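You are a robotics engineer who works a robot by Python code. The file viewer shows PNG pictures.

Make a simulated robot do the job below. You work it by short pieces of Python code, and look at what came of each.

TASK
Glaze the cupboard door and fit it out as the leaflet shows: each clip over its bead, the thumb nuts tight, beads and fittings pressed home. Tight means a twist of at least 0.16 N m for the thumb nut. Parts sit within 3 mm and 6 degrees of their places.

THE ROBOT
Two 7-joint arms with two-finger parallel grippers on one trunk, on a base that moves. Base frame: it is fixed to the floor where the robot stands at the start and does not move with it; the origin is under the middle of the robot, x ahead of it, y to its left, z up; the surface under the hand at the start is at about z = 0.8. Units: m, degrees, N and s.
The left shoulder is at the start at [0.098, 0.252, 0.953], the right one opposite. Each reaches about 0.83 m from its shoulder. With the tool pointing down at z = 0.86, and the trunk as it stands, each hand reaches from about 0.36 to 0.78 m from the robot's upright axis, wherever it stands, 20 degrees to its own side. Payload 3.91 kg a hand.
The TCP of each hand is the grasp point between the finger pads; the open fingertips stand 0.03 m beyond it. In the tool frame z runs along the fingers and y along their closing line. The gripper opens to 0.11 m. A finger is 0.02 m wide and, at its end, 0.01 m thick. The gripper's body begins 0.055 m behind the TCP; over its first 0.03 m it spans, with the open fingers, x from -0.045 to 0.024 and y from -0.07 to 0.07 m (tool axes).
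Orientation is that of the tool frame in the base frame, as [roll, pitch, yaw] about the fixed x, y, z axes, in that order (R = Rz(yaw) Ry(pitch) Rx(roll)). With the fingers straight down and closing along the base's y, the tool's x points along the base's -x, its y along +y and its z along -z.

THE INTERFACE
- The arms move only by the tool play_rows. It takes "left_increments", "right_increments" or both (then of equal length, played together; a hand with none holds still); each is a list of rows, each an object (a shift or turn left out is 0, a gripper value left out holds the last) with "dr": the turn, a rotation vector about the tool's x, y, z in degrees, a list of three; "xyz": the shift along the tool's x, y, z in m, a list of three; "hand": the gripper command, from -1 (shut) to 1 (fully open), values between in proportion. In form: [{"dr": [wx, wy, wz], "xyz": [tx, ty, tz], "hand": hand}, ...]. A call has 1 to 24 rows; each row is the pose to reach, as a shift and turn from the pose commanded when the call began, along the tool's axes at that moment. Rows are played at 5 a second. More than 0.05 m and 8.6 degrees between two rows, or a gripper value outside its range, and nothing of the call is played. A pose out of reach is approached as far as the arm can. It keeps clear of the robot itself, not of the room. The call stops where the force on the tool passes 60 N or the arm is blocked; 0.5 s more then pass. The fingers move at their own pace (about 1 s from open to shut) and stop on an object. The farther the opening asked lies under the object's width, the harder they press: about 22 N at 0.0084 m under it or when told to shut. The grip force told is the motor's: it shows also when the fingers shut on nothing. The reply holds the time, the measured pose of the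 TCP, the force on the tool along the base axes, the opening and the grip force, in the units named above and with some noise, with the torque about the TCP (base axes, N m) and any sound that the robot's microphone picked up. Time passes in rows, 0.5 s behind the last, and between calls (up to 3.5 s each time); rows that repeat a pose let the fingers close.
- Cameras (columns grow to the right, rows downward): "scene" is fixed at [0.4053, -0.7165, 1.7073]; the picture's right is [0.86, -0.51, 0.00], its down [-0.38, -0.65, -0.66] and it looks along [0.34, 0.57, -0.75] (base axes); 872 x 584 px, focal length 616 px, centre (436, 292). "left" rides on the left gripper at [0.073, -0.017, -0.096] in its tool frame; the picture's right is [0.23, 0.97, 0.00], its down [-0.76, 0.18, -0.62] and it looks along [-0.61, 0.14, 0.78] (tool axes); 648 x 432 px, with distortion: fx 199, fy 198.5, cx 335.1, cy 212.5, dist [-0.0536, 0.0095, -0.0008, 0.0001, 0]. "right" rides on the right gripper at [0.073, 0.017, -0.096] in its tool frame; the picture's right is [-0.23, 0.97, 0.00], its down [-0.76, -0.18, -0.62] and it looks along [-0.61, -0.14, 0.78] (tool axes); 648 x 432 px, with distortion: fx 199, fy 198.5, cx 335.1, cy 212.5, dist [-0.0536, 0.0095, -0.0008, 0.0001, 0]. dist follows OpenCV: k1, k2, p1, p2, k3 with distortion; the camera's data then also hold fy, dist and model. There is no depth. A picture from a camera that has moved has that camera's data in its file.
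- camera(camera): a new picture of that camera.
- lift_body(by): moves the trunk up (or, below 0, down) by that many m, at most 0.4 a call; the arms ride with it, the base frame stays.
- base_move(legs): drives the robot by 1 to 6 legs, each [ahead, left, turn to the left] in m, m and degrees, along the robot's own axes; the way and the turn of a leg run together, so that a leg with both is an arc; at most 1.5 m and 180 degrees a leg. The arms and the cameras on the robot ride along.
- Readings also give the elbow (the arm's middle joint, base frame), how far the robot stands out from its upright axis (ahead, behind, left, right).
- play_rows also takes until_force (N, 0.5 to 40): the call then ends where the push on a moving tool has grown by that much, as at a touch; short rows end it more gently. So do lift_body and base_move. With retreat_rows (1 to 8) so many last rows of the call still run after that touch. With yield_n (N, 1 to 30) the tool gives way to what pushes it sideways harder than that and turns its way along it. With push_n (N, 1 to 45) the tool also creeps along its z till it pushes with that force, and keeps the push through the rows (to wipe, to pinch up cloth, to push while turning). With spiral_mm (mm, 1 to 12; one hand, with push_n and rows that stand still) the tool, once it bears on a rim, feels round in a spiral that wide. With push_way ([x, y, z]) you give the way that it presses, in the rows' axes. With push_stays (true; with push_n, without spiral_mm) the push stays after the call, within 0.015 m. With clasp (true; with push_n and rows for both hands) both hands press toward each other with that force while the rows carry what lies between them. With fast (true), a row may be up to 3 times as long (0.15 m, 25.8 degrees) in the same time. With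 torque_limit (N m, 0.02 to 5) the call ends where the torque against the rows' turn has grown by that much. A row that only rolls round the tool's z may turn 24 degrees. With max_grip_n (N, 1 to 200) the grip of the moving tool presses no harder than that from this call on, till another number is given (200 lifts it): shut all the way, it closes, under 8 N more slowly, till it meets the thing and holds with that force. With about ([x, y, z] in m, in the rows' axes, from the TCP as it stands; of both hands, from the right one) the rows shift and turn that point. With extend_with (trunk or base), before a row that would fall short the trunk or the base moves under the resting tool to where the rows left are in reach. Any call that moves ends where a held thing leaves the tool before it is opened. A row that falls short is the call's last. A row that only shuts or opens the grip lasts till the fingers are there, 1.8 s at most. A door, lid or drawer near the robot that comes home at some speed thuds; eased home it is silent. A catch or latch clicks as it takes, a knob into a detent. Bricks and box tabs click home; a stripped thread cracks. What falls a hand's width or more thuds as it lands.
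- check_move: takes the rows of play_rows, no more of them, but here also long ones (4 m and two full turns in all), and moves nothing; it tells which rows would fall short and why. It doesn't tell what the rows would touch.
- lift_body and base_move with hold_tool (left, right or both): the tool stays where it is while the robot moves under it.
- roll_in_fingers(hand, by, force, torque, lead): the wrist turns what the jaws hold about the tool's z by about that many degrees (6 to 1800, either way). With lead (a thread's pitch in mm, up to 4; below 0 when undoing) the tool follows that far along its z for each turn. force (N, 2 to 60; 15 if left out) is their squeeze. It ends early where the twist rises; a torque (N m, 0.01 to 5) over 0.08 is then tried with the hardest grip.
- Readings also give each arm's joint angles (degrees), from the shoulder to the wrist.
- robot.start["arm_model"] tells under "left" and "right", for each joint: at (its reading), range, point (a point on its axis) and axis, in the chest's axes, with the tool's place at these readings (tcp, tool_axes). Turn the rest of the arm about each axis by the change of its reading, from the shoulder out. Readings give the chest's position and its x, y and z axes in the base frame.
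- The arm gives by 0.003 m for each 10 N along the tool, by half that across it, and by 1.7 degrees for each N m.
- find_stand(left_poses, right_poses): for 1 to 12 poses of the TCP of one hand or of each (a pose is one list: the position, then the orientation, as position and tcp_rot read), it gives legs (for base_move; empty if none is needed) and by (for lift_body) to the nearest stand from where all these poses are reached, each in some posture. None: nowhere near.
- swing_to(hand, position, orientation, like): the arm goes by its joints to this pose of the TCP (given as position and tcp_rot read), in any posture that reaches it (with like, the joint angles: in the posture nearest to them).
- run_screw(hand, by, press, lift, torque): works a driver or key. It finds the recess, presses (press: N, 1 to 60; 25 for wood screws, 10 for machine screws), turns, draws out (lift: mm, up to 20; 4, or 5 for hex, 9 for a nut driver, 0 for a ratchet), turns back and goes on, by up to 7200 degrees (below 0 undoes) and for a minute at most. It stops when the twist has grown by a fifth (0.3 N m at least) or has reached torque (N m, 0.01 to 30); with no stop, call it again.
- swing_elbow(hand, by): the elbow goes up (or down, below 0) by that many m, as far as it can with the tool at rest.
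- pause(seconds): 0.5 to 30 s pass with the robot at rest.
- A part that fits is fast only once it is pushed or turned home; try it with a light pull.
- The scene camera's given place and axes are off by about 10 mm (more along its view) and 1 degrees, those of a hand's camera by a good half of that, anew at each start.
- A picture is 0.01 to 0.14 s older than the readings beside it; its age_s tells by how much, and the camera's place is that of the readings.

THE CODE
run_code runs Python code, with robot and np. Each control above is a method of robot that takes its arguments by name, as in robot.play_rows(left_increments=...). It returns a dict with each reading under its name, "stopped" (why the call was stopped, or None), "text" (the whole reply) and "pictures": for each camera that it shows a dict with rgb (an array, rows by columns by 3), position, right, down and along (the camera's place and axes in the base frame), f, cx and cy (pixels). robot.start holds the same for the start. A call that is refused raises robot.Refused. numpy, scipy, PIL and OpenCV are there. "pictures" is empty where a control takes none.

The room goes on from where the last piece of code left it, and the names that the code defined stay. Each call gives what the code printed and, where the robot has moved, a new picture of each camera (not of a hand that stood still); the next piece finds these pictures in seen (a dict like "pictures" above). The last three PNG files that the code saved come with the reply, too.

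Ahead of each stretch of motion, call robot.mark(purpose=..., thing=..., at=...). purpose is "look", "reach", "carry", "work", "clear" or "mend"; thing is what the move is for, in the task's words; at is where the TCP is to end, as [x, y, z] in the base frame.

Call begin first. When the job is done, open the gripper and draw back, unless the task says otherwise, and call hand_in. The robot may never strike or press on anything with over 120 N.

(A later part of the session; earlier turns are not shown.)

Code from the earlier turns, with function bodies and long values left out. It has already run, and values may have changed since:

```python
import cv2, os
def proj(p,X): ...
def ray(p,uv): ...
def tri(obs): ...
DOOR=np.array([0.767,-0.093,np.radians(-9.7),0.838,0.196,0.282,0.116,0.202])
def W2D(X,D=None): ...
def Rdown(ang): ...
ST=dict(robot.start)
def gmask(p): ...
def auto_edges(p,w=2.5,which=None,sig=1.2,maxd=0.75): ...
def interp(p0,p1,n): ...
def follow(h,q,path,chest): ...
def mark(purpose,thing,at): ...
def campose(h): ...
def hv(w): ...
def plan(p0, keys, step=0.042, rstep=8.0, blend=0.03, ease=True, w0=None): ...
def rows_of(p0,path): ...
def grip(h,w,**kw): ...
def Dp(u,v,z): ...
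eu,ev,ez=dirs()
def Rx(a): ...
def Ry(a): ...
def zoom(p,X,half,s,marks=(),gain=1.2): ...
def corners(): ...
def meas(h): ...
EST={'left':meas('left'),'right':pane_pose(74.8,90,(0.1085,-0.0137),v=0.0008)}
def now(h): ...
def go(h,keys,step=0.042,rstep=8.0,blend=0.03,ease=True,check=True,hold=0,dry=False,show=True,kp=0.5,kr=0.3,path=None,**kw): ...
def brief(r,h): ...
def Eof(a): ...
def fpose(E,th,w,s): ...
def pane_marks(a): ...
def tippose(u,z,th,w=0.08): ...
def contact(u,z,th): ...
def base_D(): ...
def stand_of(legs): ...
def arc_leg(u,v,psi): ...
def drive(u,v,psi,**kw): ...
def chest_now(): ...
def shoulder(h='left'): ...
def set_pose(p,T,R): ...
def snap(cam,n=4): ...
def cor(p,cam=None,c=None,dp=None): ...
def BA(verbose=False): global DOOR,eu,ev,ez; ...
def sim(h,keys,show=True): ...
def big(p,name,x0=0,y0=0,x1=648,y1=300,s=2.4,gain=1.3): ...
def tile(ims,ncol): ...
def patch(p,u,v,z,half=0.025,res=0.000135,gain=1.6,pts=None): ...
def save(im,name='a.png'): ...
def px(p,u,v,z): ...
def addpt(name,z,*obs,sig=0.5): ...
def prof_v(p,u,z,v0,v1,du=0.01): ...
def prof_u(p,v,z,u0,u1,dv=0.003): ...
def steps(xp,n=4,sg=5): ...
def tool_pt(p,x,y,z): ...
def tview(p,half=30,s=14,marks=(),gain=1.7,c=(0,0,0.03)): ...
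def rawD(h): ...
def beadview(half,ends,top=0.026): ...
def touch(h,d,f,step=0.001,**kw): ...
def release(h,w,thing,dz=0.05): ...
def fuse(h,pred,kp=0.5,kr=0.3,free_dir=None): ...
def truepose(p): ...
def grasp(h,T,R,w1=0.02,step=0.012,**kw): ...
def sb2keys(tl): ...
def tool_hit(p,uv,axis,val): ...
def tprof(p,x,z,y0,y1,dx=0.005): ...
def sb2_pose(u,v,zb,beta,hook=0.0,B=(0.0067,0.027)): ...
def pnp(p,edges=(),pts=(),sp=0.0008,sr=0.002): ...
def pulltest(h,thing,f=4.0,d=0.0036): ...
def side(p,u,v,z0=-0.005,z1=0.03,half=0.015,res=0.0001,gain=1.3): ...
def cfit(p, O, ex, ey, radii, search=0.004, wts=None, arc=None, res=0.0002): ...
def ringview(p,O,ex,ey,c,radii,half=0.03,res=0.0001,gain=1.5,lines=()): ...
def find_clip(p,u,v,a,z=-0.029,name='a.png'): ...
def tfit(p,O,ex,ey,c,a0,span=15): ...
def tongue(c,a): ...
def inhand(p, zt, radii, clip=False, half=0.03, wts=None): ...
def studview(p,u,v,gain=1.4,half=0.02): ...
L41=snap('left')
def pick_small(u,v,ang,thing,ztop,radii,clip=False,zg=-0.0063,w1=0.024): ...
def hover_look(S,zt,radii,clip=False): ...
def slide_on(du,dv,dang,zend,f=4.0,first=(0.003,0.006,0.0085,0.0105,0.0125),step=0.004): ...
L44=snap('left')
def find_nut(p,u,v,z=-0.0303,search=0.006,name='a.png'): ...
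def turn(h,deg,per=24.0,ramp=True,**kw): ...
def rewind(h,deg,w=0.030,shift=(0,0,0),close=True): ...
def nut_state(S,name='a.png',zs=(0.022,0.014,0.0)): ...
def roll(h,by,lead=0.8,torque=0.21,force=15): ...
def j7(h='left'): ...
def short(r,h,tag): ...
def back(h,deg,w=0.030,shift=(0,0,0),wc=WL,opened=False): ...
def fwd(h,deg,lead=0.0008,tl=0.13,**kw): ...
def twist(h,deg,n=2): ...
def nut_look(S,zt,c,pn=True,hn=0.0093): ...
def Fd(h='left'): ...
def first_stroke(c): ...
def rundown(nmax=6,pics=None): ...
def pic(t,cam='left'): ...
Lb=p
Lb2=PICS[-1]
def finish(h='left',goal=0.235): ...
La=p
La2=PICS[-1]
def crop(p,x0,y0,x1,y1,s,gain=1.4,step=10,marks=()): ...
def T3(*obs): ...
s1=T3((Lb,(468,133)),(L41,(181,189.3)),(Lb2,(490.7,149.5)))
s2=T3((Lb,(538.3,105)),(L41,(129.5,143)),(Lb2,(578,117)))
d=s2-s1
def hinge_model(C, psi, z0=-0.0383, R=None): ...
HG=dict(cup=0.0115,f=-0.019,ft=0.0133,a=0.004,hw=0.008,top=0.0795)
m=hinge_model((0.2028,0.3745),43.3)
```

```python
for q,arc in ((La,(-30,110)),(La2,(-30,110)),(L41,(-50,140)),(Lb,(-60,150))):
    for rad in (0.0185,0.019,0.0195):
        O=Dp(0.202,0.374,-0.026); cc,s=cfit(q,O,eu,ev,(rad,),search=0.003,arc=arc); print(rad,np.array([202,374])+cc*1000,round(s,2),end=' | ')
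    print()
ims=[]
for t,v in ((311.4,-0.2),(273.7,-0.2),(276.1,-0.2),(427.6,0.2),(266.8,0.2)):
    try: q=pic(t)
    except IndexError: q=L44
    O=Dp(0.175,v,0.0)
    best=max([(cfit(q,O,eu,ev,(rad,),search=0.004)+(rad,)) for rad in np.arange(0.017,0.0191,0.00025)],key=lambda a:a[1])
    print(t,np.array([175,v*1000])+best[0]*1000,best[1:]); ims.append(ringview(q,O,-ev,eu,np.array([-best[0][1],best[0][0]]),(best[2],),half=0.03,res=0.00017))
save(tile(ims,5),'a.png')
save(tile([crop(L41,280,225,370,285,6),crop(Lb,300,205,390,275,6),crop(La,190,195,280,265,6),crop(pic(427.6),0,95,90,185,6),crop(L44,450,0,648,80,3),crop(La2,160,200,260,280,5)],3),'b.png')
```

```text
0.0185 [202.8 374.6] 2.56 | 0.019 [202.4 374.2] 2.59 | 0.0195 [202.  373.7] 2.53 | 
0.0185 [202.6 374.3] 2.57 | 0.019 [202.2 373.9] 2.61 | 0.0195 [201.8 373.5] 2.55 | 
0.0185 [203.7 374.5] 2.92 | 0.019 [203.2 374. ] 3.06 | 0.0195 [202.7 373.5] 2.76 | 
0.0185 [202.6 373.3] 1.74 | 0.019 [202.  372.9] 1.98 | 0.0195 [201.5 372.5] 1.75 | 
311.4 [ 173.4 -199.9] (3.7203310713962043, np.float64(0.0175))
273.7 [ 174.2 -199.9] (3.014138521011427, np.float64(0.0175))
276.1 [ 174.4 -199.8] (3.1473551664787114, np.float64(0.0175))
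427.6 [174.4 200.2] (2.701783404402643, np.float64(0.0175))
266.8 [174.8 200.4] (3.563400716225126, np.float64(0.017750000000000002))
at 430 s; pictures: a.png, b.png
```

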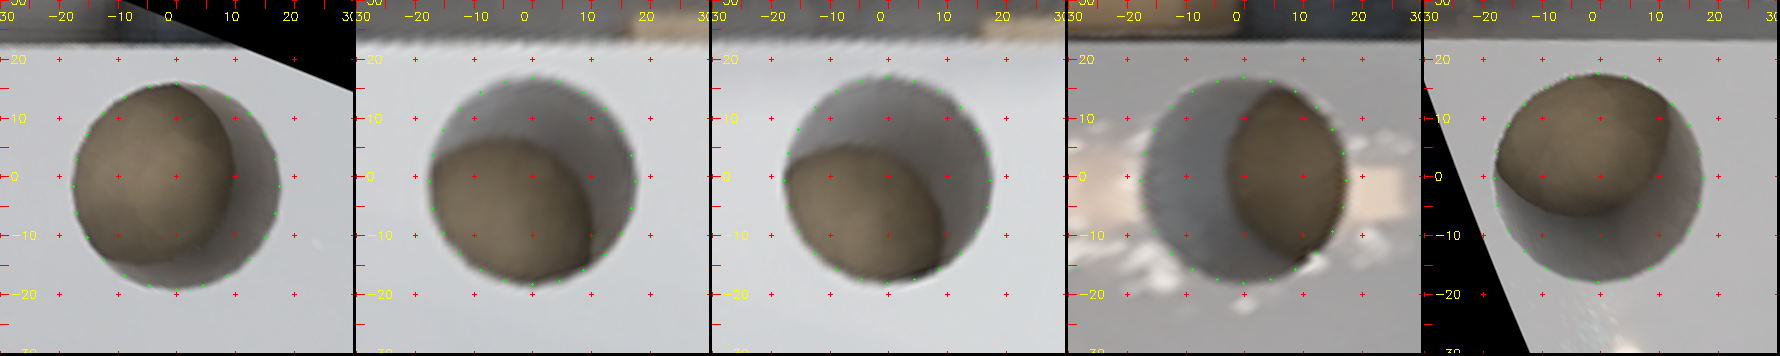

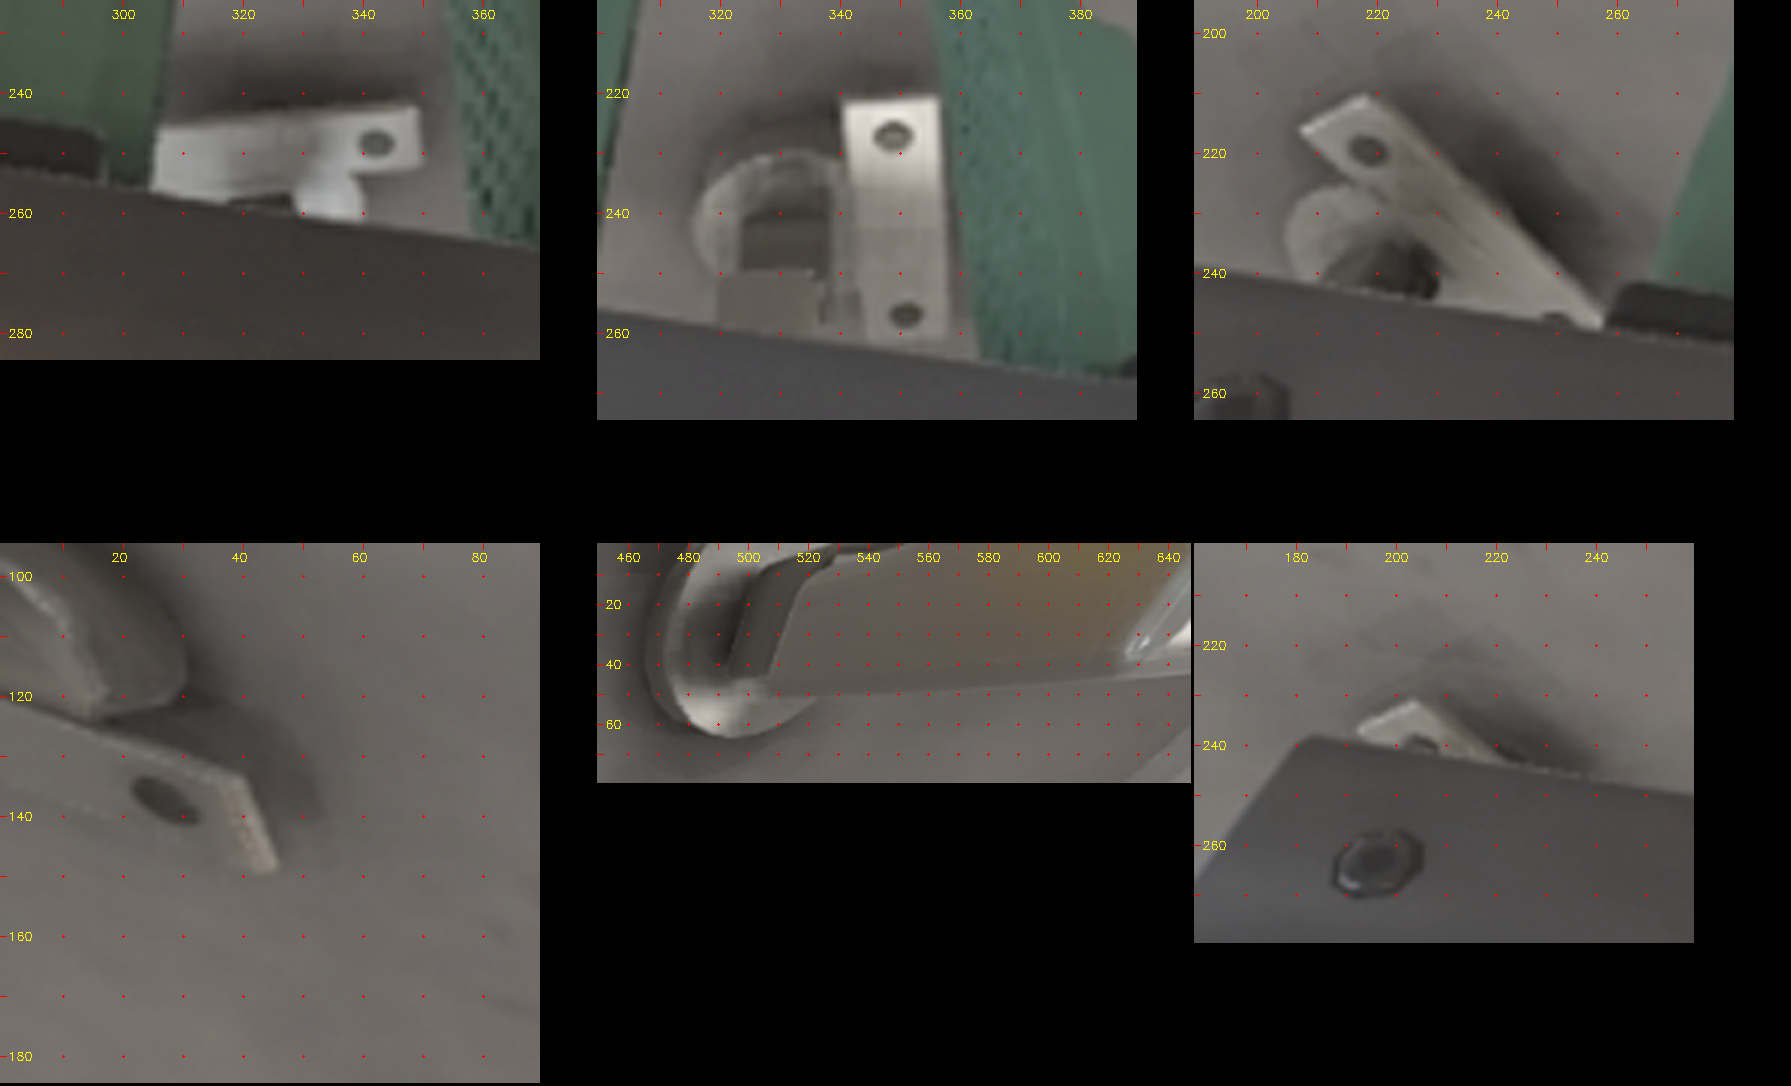

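```python
a1=T3((Lb,(349,227)),(La,(218.5,219.5)),(pic(427.6),(27,137.5)))
a2=T3((Lb,(351,257)),(L41,(342.3,248.3)))
def onz(p,uv,z):
    q=cor(p); d=ray(q,np.array(uv,float)); C=q['position']; X=C+d*((DOOR[3]+z-C[2])/d[2]); return W2D(X)
for q,uv in ((Lb,(349,227)),(La,(218.5,219.5)),(Lb,(351,257)),(L41,(342.3,248.3))): print((onz(q,uv,-0.0247)*1000).round(1))
HG.update(f=-0.018,a=0.0048,top=0.0805)
H1=(np.array([0.2024,0.3739]),43.3)
b1=(onz(Lb,(349,227),-0.0247)+onz(La,(218.5,219.5),-0.0247))/2; b2=(onz(Lb,(351,257),-0.0247)+onz(L41,(342.3,248.3),-0.0247))/2
d=(b2-b1)[:2]; d/=np.linalg.norm(d); n=np.array([d[1],-d[0]]); H2=((b1+b2)[:2]/2+n*0.018,float(np.degrees(np.arctan2(n[1],n[0])))); print(H2)
m=hinge_model(*H2)
ps=snap('scene')
save(tile([crop(L41,280,225,370,285,6,marks=m),crop(Lb,300,205,390,275,6,marks=m),crop(La,190,195,280,265,6,marks=m),crop(L44,450,0,648,80,3,marks=m),crop(pic(269.1,'scene'),430,130,560,200,5,marks=m+hinge_model(*H1)),crop(pic(262.7,'scene'),430,130,560,200,5,marks=m+hinge_model(*H1))],3),'b.png')
def armpos(Hh): a=np.radians(Hh[1]); return Hh[0]+HG['a']*np.array([np.cos(a),np.sin(a)])
A1=armpos(H1); A2=armpos(H2); print(A1,A2)
T0,R0=now('left')
keys=[(T0+ez*0.05,R0),(Dp(A1[0]-0.01,A1[1]-0.05,0.11),Rdown(30)),(Dp(*A1,0.10),Rdown(43.3)),(Dp(*A1,0.042),Rdown(43.3)),(Dp(*A1,0.125),Rdown(43.3)),(Dp(0.179,-0.2,0.125),Rdown(0)),(Dp(0.179,-0.2,0.068),Rdown(0))]
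Q,E,W=sim('left',keys); print(np.degrees(Q).min(0).round(),np.degrees(Q).max(0).round())
go('left',keys,dry=True);
```

```text
[318.1 294.6 -25.4] [array([-0.2,  0.4]), array([0.1, 0. ]), array([1.1, 0.3])]
[359.7 312.6 -24.4] [array([-0.1,  0.2]), array([-0.2, -0.2])]
[316.9 294.3 -24.7]
[317.5 295.  -24.7]
[359.7 312.7 -24.7]
[360.1 311.9 -24.7]
(array([0.34539266, 0.28687109]), -67.55780544809616)
[0.20589331 0.37719193] [0.34722506 0.28243462]
ik err [0. 0. 0. 0. 0. 0. 0. 0. 0. 0. 0. 0. 0. 0. 0. 0. 0. 0. 0. 0. 0. 0. 0. 0. 0. 0. 0. 0. 0. 0. 0. 0. 0.] end [ -51.  147.   79.   45.   99.  -89. -114.] elbow [0.03 0.07 0.26]
[ -52.   91.  -72.   44.   92.  -95. -161.] [ 86. 147.  88. 110. 116. -76. -97.]
33 rows: every row is in reach
at 430 s; pictures: scene, b.png
```

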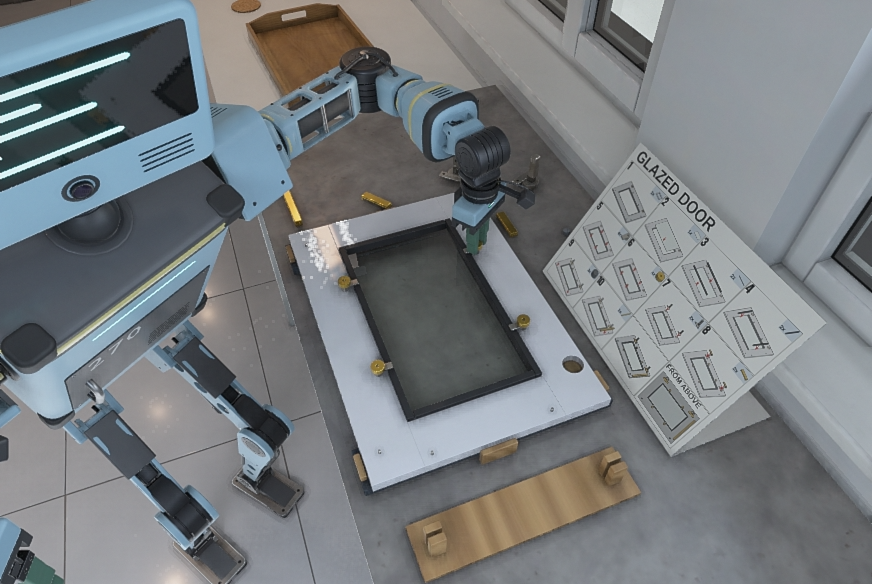

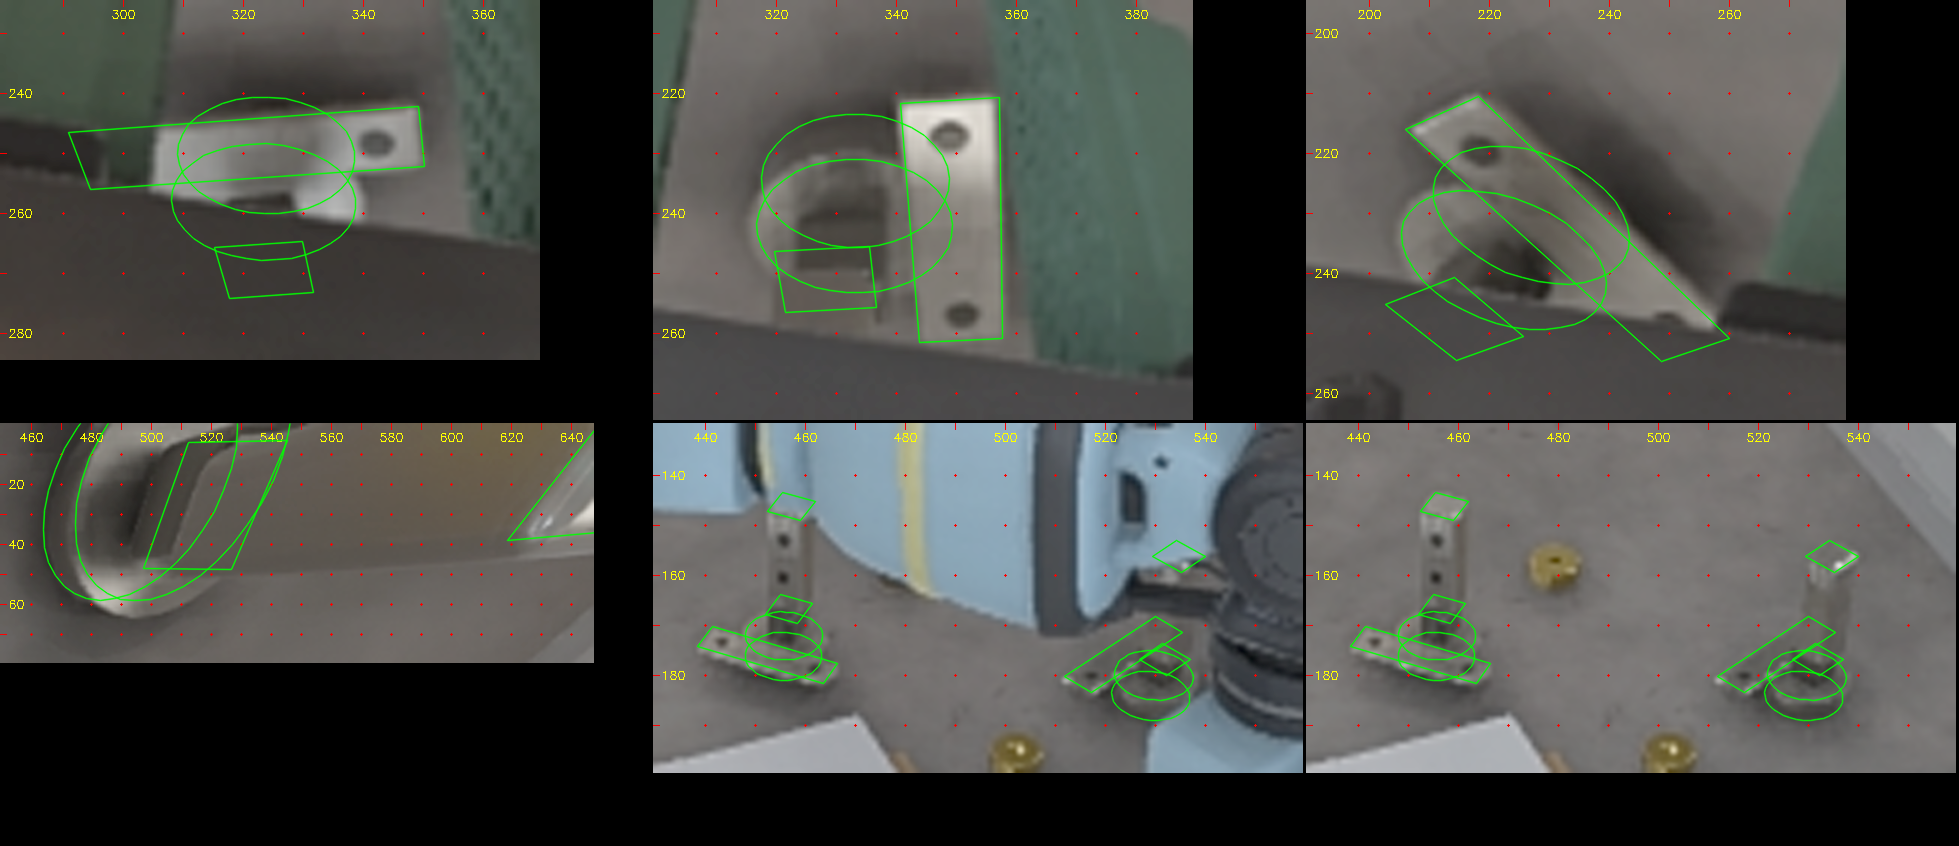

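```python
print(ST['left_joint angles'])
release('left',0.034,'thumb nut')
T0,R0=now('left'); Rg=Rdown(H1[1])
mark('reach','hinge',Dp(*A1,0.042))
keys=[(T0+ez*0.045,R0,0.034),(Dp(A1[0]-0.012,A1[1]-0.06,0.105),Rdown(30),0.04),(Dp(*A1,0.095),Rg,0.04),(Dp(*A1,0.046),Rg,0.04)]
r=go('left',keys,blend=0.018)
p=snap('left'); Lh1=p
m=hinge_model(*H1)
save(crop(p,260,120,420,280,6,marks=m))
```

```text
[48.4, 91.6, -15.9, 110.0, 91.5, -89.8, -160.8]
time: 430.3; mean force: [-0.1, -0.55, 0.17]; opening: 0.0338; gripper_force: 0.1; joint angles: [48.4, 91.5, -15.9, 110.0, 91.5, -89.8, -161.3]; left roll: [10.0, -330.0] | F [0.  0.  0.3] M [-0.03 -0.02  0.  ] | D [130.6  99.8  45.5] ang -55.8 z [ 0.  0. -1.]
time: 434.0; opening: 0.0393; gripper_force: 0.0; joint angles: [65.7, 121.2, -68.1, 87.8, 120.2, -64.0, -116.9]; left roll: [60.0, -310.0] | F [ 0.1  0.2 -0.6] M [-0.01 -0.02  0.  ] | D [208.2 378.5  45.5] ang 43.1 z [-0.001 -0.004 -1.   ]
   meas-pred mm [ 2.5 -0.  -0.9] deg [-0.22  0.05 -0.25] EST [208.2 377.2  45.6]
at 434 s; pictures: scene, left, a.png
```

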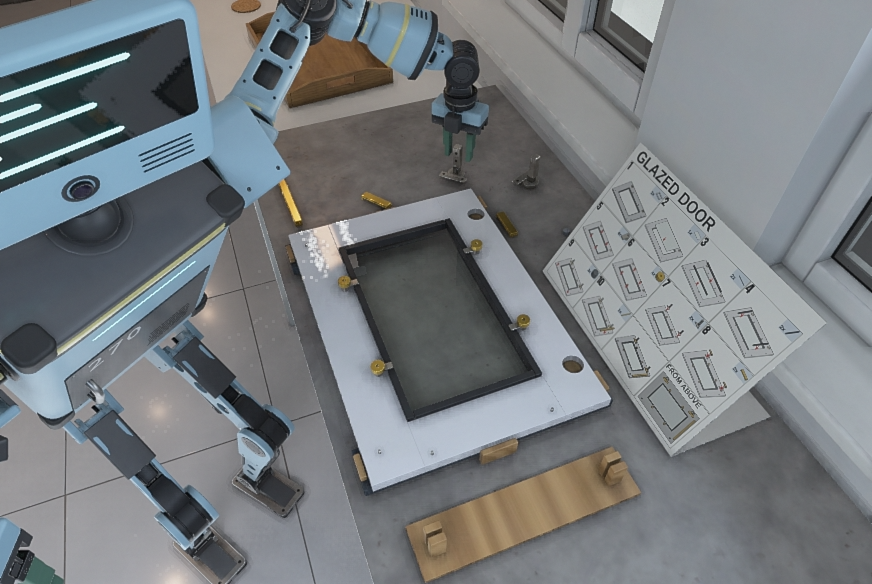

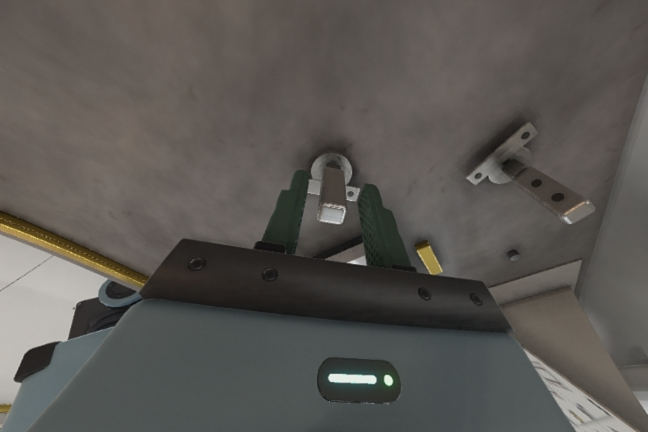

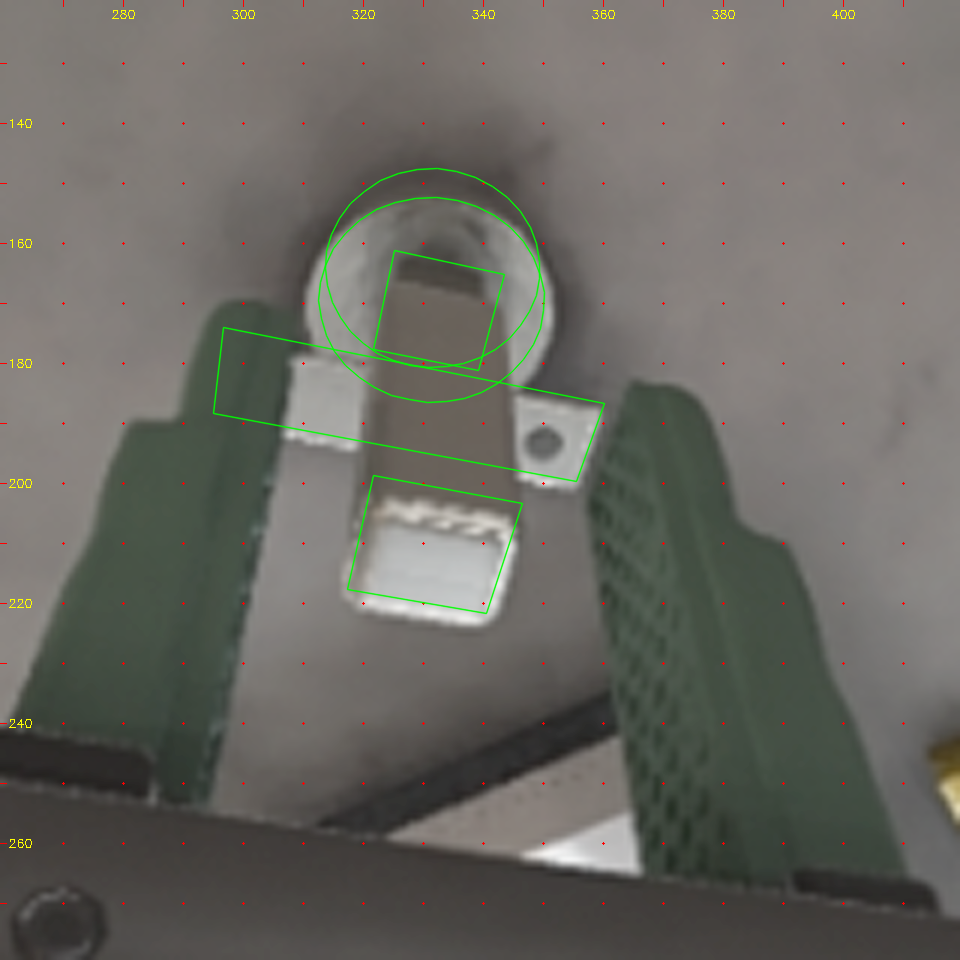

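```python
r=grasp('left',Dp(A1[0]-0.0002,A1[1]-0.0005,0.040),Rdown(H1[1]),w1=0.026,step=0.004)
p=snap('left'); Lh2=p
def hinge_tool(p,c,zb,sgn,yaw=0.0):
    # model in the tool frame: cup centre c (x,y), cup bottom at tool z=zb; sgn=+1: n along +x
    T,R=p['tcp']; a=np.radians(yaw); n=sgn*np.array([np.cos(a),np.sin(a)]); t=np.array([-n[1],n[0]])
    P=lambda x,y,z: T+R@np.array([*(np.array(c)+n*x+t*y),zb-z])
    th=np.radians(np.arange(0,361,10)); out=[np.array([P(rad*np.cos(k),rad*np.sin(k),z) for k in th]) for z,rad in ((0.0123,0.019),(0.0,0.0175))]
    f=HG['f']; out.append(np.array([P(f+x,y,HG['ft']) for x,y in ((-.008,-.031),(.008,-.031),(.008,.031),(-.008,.031),(-.008,-.031))]))
    ax=HG['a']; hw=HG['hw']
    for z in (HG['top']-0.002,0.027): out.append(np.array([P(ax+x,y,z) for x,y in ((-hw,-hw),(hw,-hw),(hw,hw),(-hw,hw),(-hw,-hw))]))
    return out+[P(f,0.023,0.0136),P(f,-0.023,0.0136)]
zm=(W2D(now('left')[0])[2]+W2D(meas('left')[0])[2])/2; zb=zm+0.0383
T,R=p['tcp']; O=T+R[:,2]*(zb-0.0123)-R[:,0]*0.0048
cc,s=cfit(p,O,-R[:,1],-R[:,0],(0.019,),arc=(200,340)); ch=np.array([-0.0048-cc[1],-cc[0]]); print(ch*1000,s,zb)
save(tile([crop(p,280,130,390,250,7,marks=hinge_tool(p,ch,zb,1)),ringview(p,O,-R[:,1],-R[:,0],cc,(0.019,),half=0.04)],2))
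```

```text
time: 435.2; opening: 0.0176; gripper_force: 21.7; joint angles: [65.8, 121.4, -68.8, 88.9, 120.0, -63.0, -116.3]; left roll: [60.0, -310.0] | F [0.6 0.4 0. ] M [0.   0.03 0.01] | D [205.1 377.3  38.7] ang 43.1 z [-0.003 -0.002 -1.   ]
   meas-pred mm [-0.   0.2 -1.4] deg [-0.08  0.09 -0.25] EST [205.7 376.8  39.1]
[-3.5  0. ] 2.585171782715289 0.07718899206183949
at 435 s; pictures: scene, left, a.png
```

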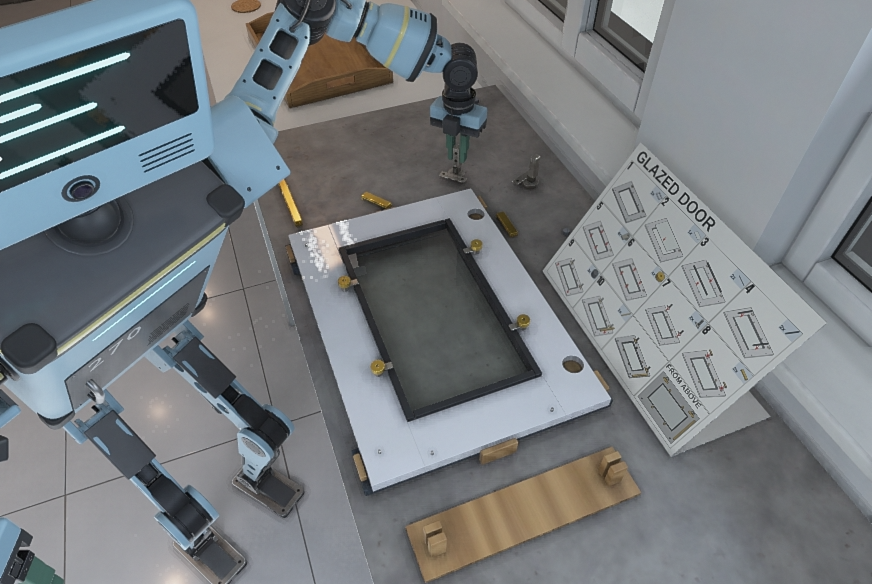

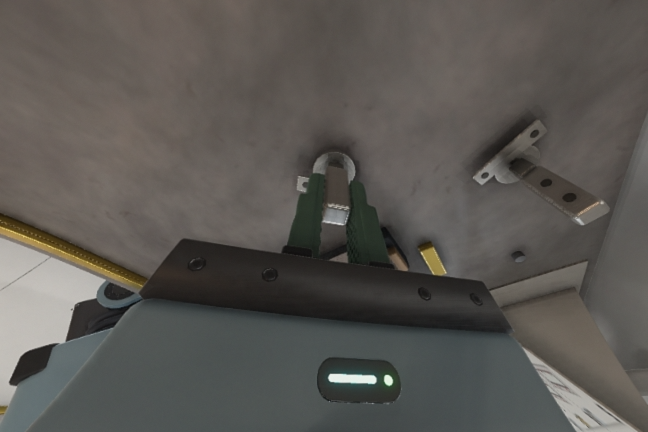

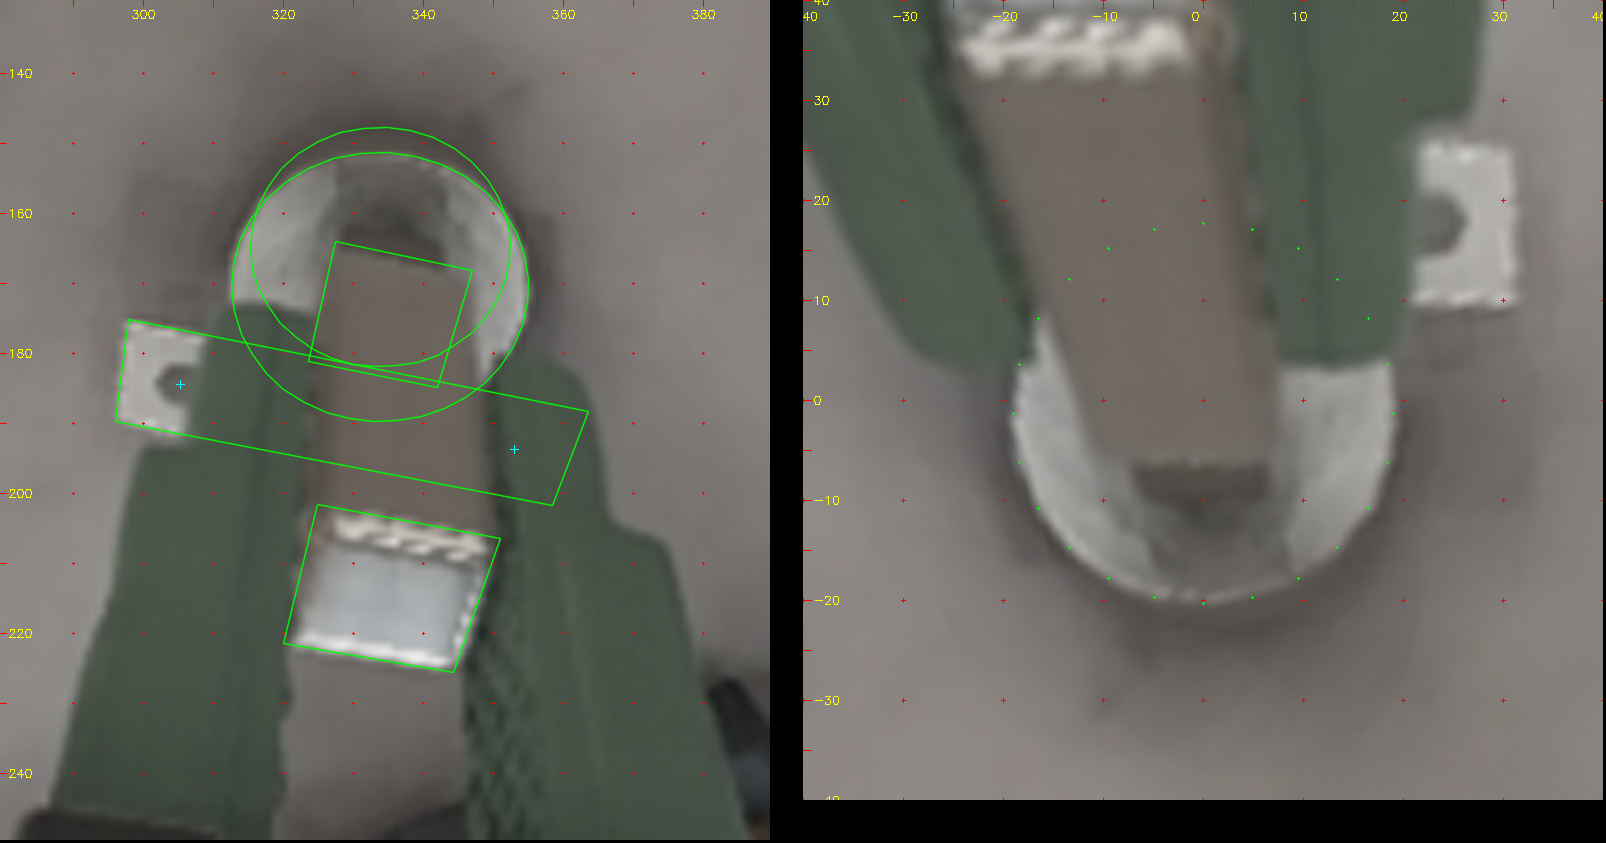

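```python
ch=np.array([-0.0037,0.0]); HOLE=(0.1741,-0.1999); Rp=Rdown(0); Tp=Dp(*HOLE,zb-0.0115)-Rp@np.array([ch[0],ch[1],0])
mark('carry','hinge',Tp)
T0,R0=now('left')
keys=[(T0+ez*0.05,R0),(Dp(0.2,0.31,0.125),Rdown(38)),(Tp+ez*0.055+ev*0.03,Rp),(Tp+ez*0.038,Rp),(Tp+ez*0.022,Rp)]
r=go('left',keys,blend=0.022)
def hole_look(ch,zb,sgn,arc=(200,340)):
    p=snap('left'); Tt,Rt=p['tcp']
    try:
        e=auto_edges(p,w=3.5,which=['AB','BC','CD','DA']); Tt,Rt=pnp(p,e)
    except Exception as ex_: print('pnp failed',ex_)
    p['tcp']=(Tt,Rt); 
    H=W2D(Tt+Rt@np.array([ch[0],ch[1],zb])); print('cup bottom',(H*1000).round(1))
    ex=-Rt[:,1]; ex=np.array([ex[0],ex[1],0]); ex/=np.linalg.norm(ex); ey=np.cross(ez,ex)
    print('picture right =',np.round([ex@eu,ex@ev],2),'up =',np.round([ey@eu,ey@ev],2))
    O=Dp(H[0],H[1],0); cc,s=cfit(p,O,ex,ey,(0.0175,),arc=arc); d=ex*cc[0]+ey*cc[1]; print('hole - cup: du %.1f dv %.1f'%(d@eu*1000,d@ev*1000),s)
    save(tile([crop(p,280,120,390,240,7,marks=hinge_tool(p,ch,zb,sgn)),ringview(p,O,ex,ey,cc,(0.0175,),half=0.04)],2)); return p,H,d
p,H,d=hole_look(ch,zb,1)
```

```text
time: 439.6; opening: 0.0176; gripper_force: 22.4; joint angles: [-47.0, 146.6, 74.5, 46.4, 103.0, -89.5, -113.4]; left roll: [60.0, -280.0] | F [ 0.  -0.1 -0.8] M [ 0.02 -0.03  0.01] | D [ 175.9 -197.    86.2] ang -0.1 z [ 0.     0.002 -1.   ]
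   meas-pred mm [-1.6  2.8 -0.8] deg [ 0.16  0.02 -0.11] EST [ 176.7 -197.4   87.3]
left AB 8 off -1.03 
left BC 7 off -1.0 
left CD 16 off 0.56 wall
left DA 8 off -0.54 
pnp: TCP [ 176.8 -197.    86.6] was [ 176.7 -197.4   87.3] rot [-0.05 -0.07 -0.04] rms 0.11
cup bottom [ 173.2 -197.     9.4]
picture right = [0. 1.] up = [-1.  0.]
hole - cup: du 1.2 dv -2.3 2.9753050314760903
at 440 s; pictures: scene, left, a.png
```

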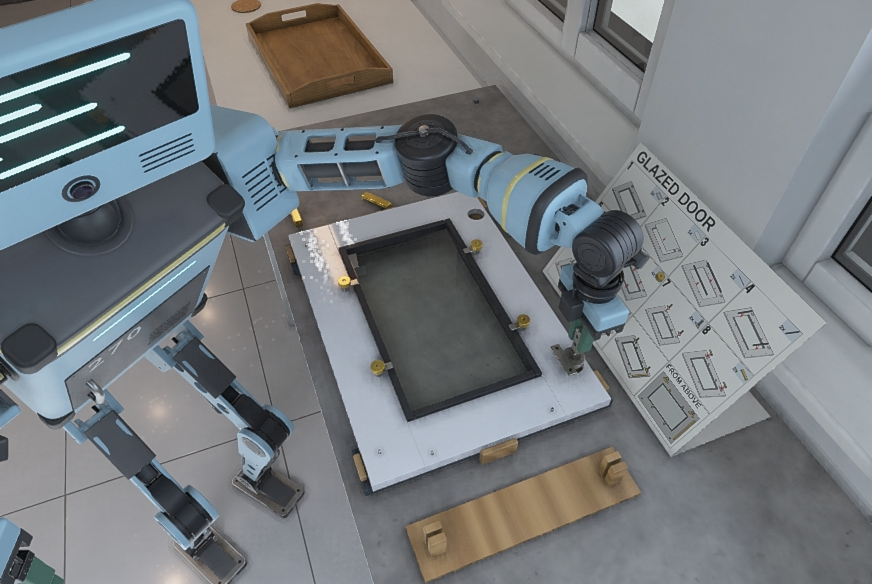

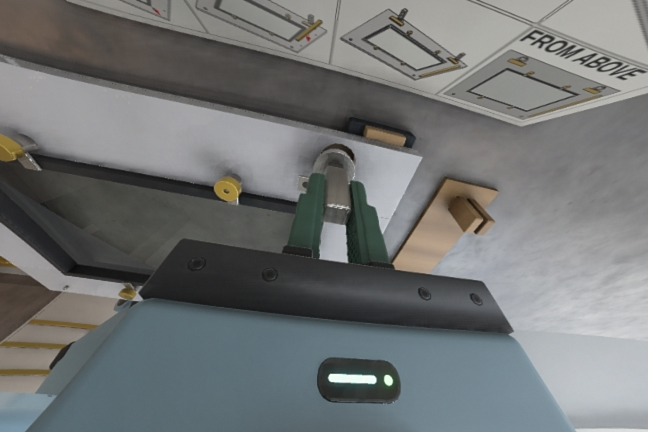

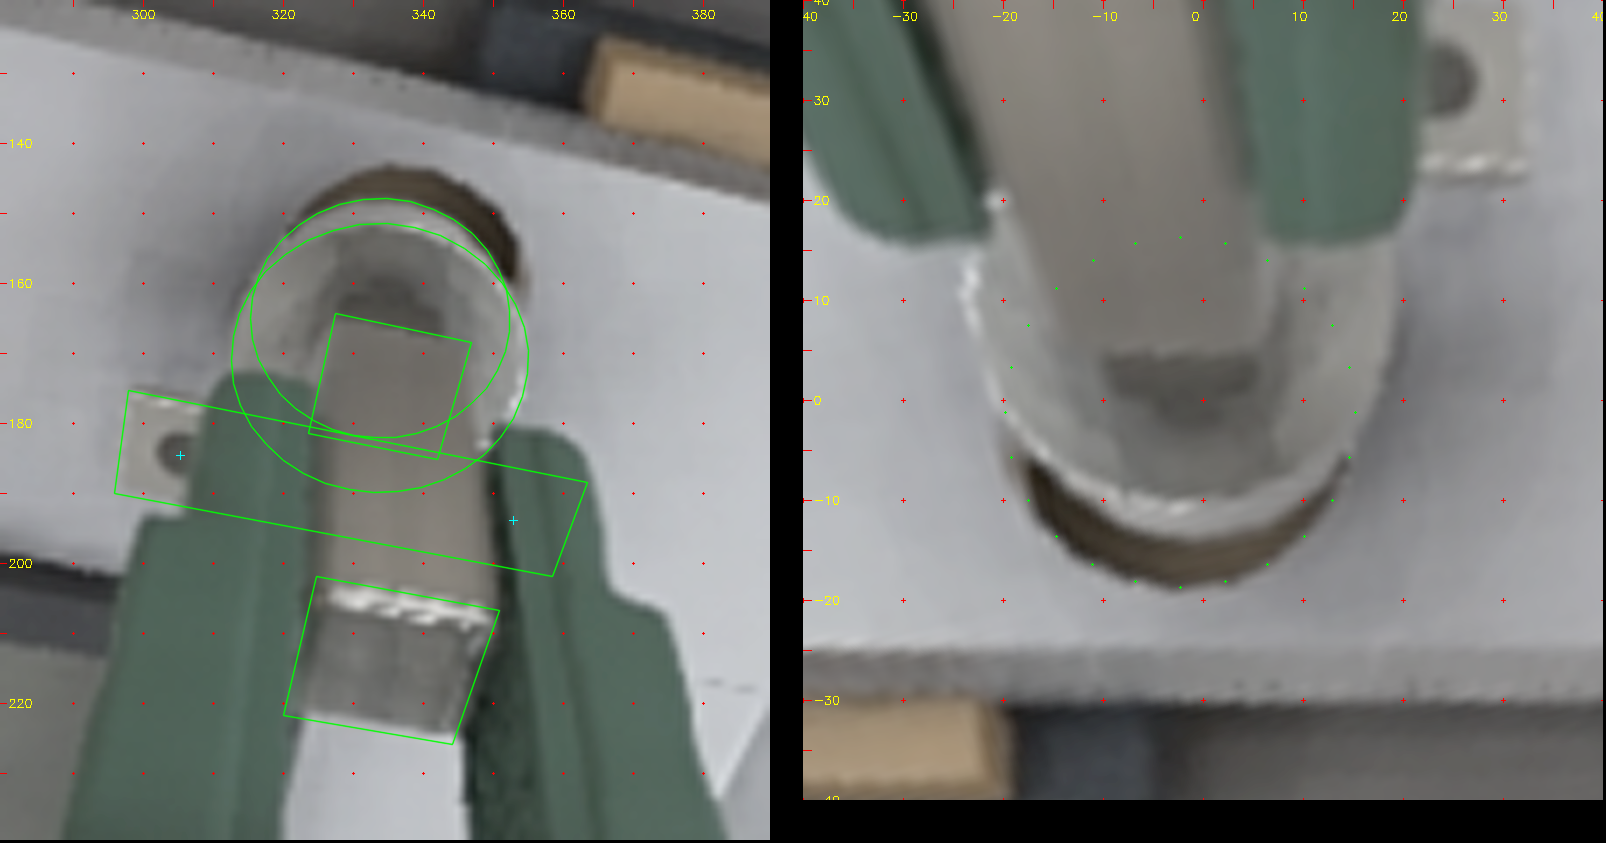

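```python
r=slide_on(0.0006,-0.0012,0.0,zb-0.014,f=4,first=(0.002,0.0045,0.007,0.009,0.011),step=0.002)
p,H,d=hole_look(ch,zb,1)
```

```text
time: 441.3; opening: 0.0176; gripper_force: 21.7; joint angles: [-53.5, 146.7, 89.0, 45.4, 91.6, -93.7, -113.0]; left roll: [50.0, -280.0]; stopped in row 6 (left hand): the force on the tool changed by as much as was asked; the commanded pose now lies on the row's line, as far along as the tool got | F [-0.4 -1.3 -0.2] M [-0.01 -0.    0.02] | D [ 175.2 -199.9   79. ] ang -0.1 z [ 0.     0.002 -1.   ]
   meas-pred mm [-1.9 -2.1  0. ] deg [ 0.09 -0.01 -0.09] EST [ 177.3 -198.6   78.9]
(array([ 175.6, -201.4,   78.8]), array([ 175.2, -199.9,   79. ]))
left AB 8 off 0.0 
left BC 6 off -0.58 
left CD 22 off -1.51 wall
left DA 8 off 2.16 
pnp: TCP [ 176.4 -200.2   79.8] was [ 177.3 -198.6   78.9] rot [-0.15  0.06 -0.  ] rms 0.18
cup bottom [ 172.6 -200.3    2.6]
picture right = [0. 1.] up = [-1.  0.]
hole - cup: du 1.8 dv 1.0 3.2267065306981744
at 441 s; pictures: scene, left, a.png
```

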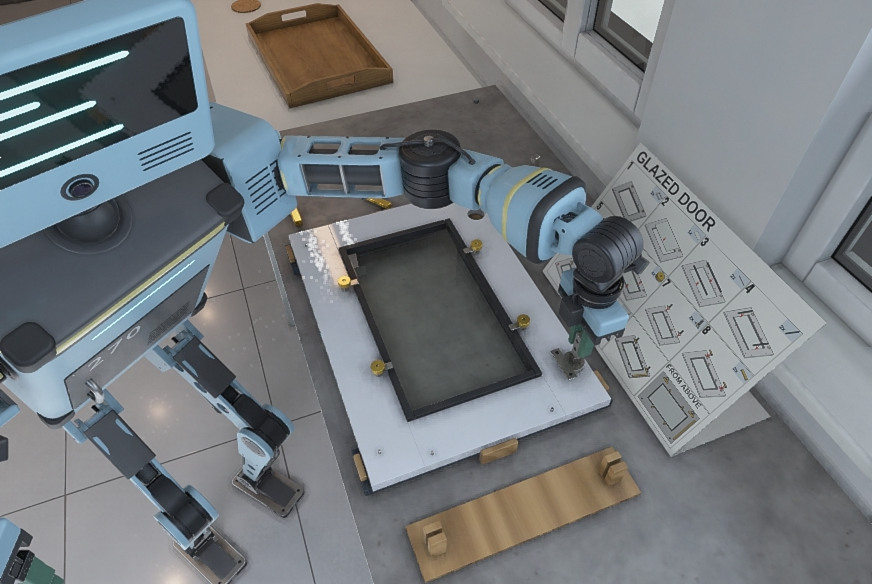

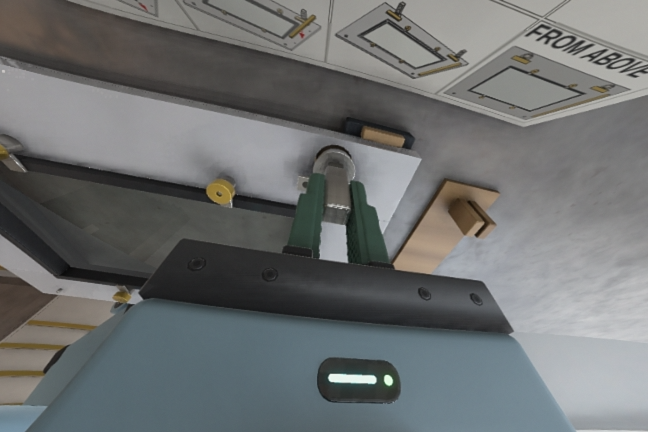

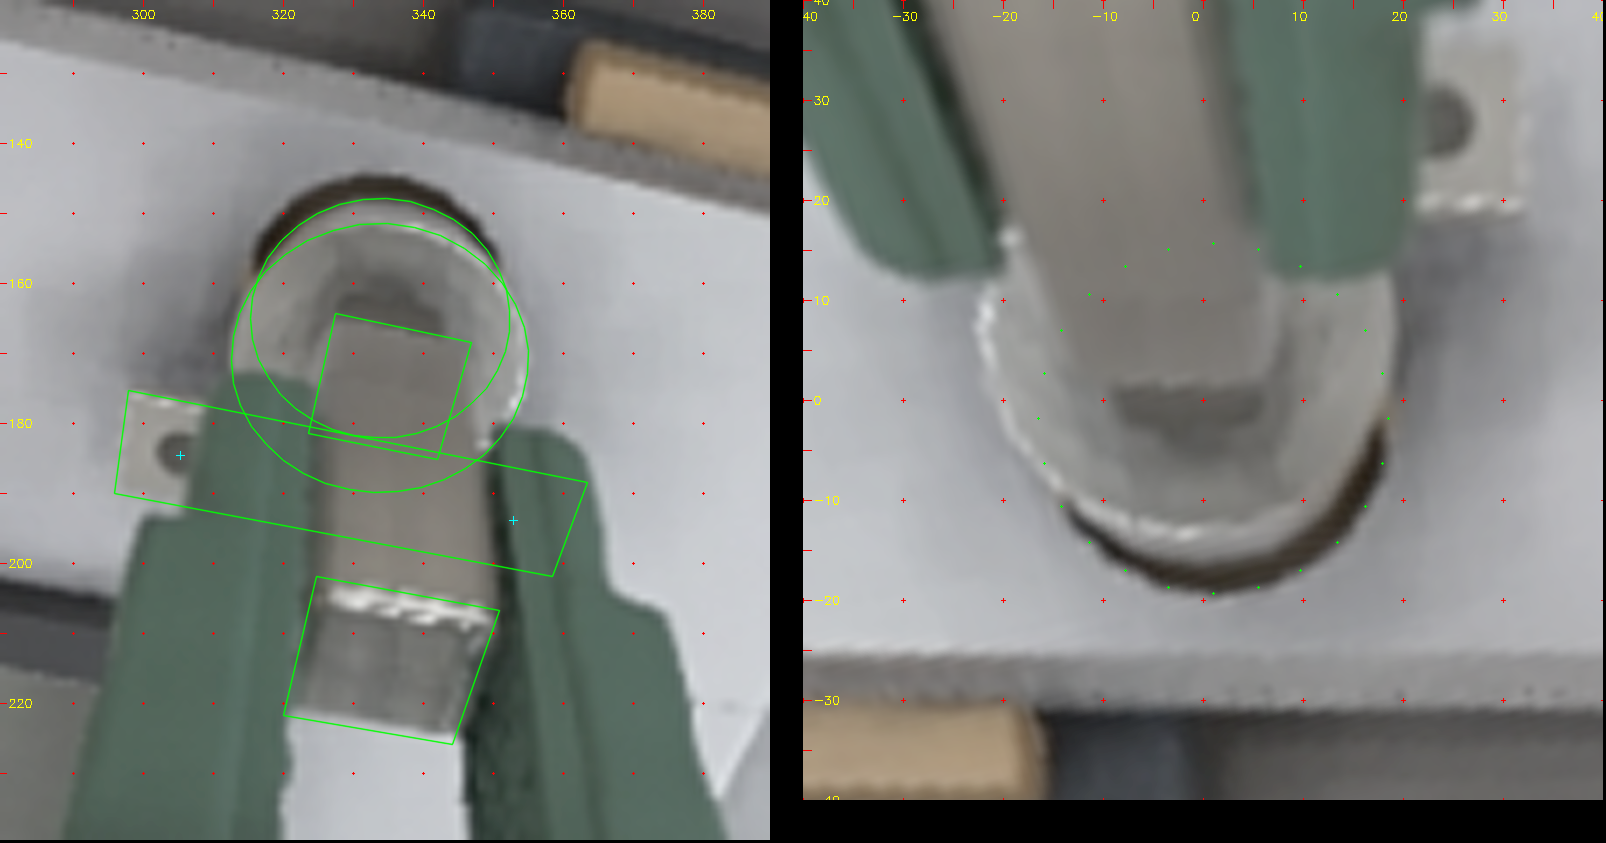

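```python
EST['left']=p['tcp']
r=slide_on(0.0019,0.0009,0.0,zb-0.014,f=5,first=(-0.0003,0.0003,0.0015,0.003),step=0.002)
p,H,d=hole_look(ch,zb,1)
```

```text
time: 444.0; opening: 0.0176; gripper_force: 22.0; joint angles: [-54.4, 146.5, 88.5, 45.3, 91.8, -92.4, -113.3]; left roll: [50.0, -280.0]; heard: snap; stopped in row 10 (left hand): the force on the tool changed by as much as was asked; the commanded pose now lies on the row's line, as far along as the tool got | F [ 0.2  1.5 -1. ] M [-0.06 -0.02  0.02] | D [ 177.9 -199.6   68.3] ang -0.1 z [-0.002  0.    -1.   ]
   meas-pred mm [-0.1 -0.5  0.1] deg [ 0.17 -0.03 -0.03] EST [ 178.3 -199.3   67.6]
(array([ 178.5, -200. ,   67. ]), array([ 177.9, -199.6,   68.3]))
left AB 7 off 0.17 
left CD 21 off 0.35 wall
left DA 8 off 0.45 
pnp: TCP [ 178.6 -199.6   67.9] was [ 178.3 -199.3   67.6] rot [-0.01  0.01 -0.01] rms 0.09
cup bottom [ 174.8 -199.8   -9.3]
picture right = [0. 1.] up = [-1.  0.]
hole - cup: du 0.9 dv 0.9 1.3985417253751837
at 444 s; pictures: scene, left, a.png
```

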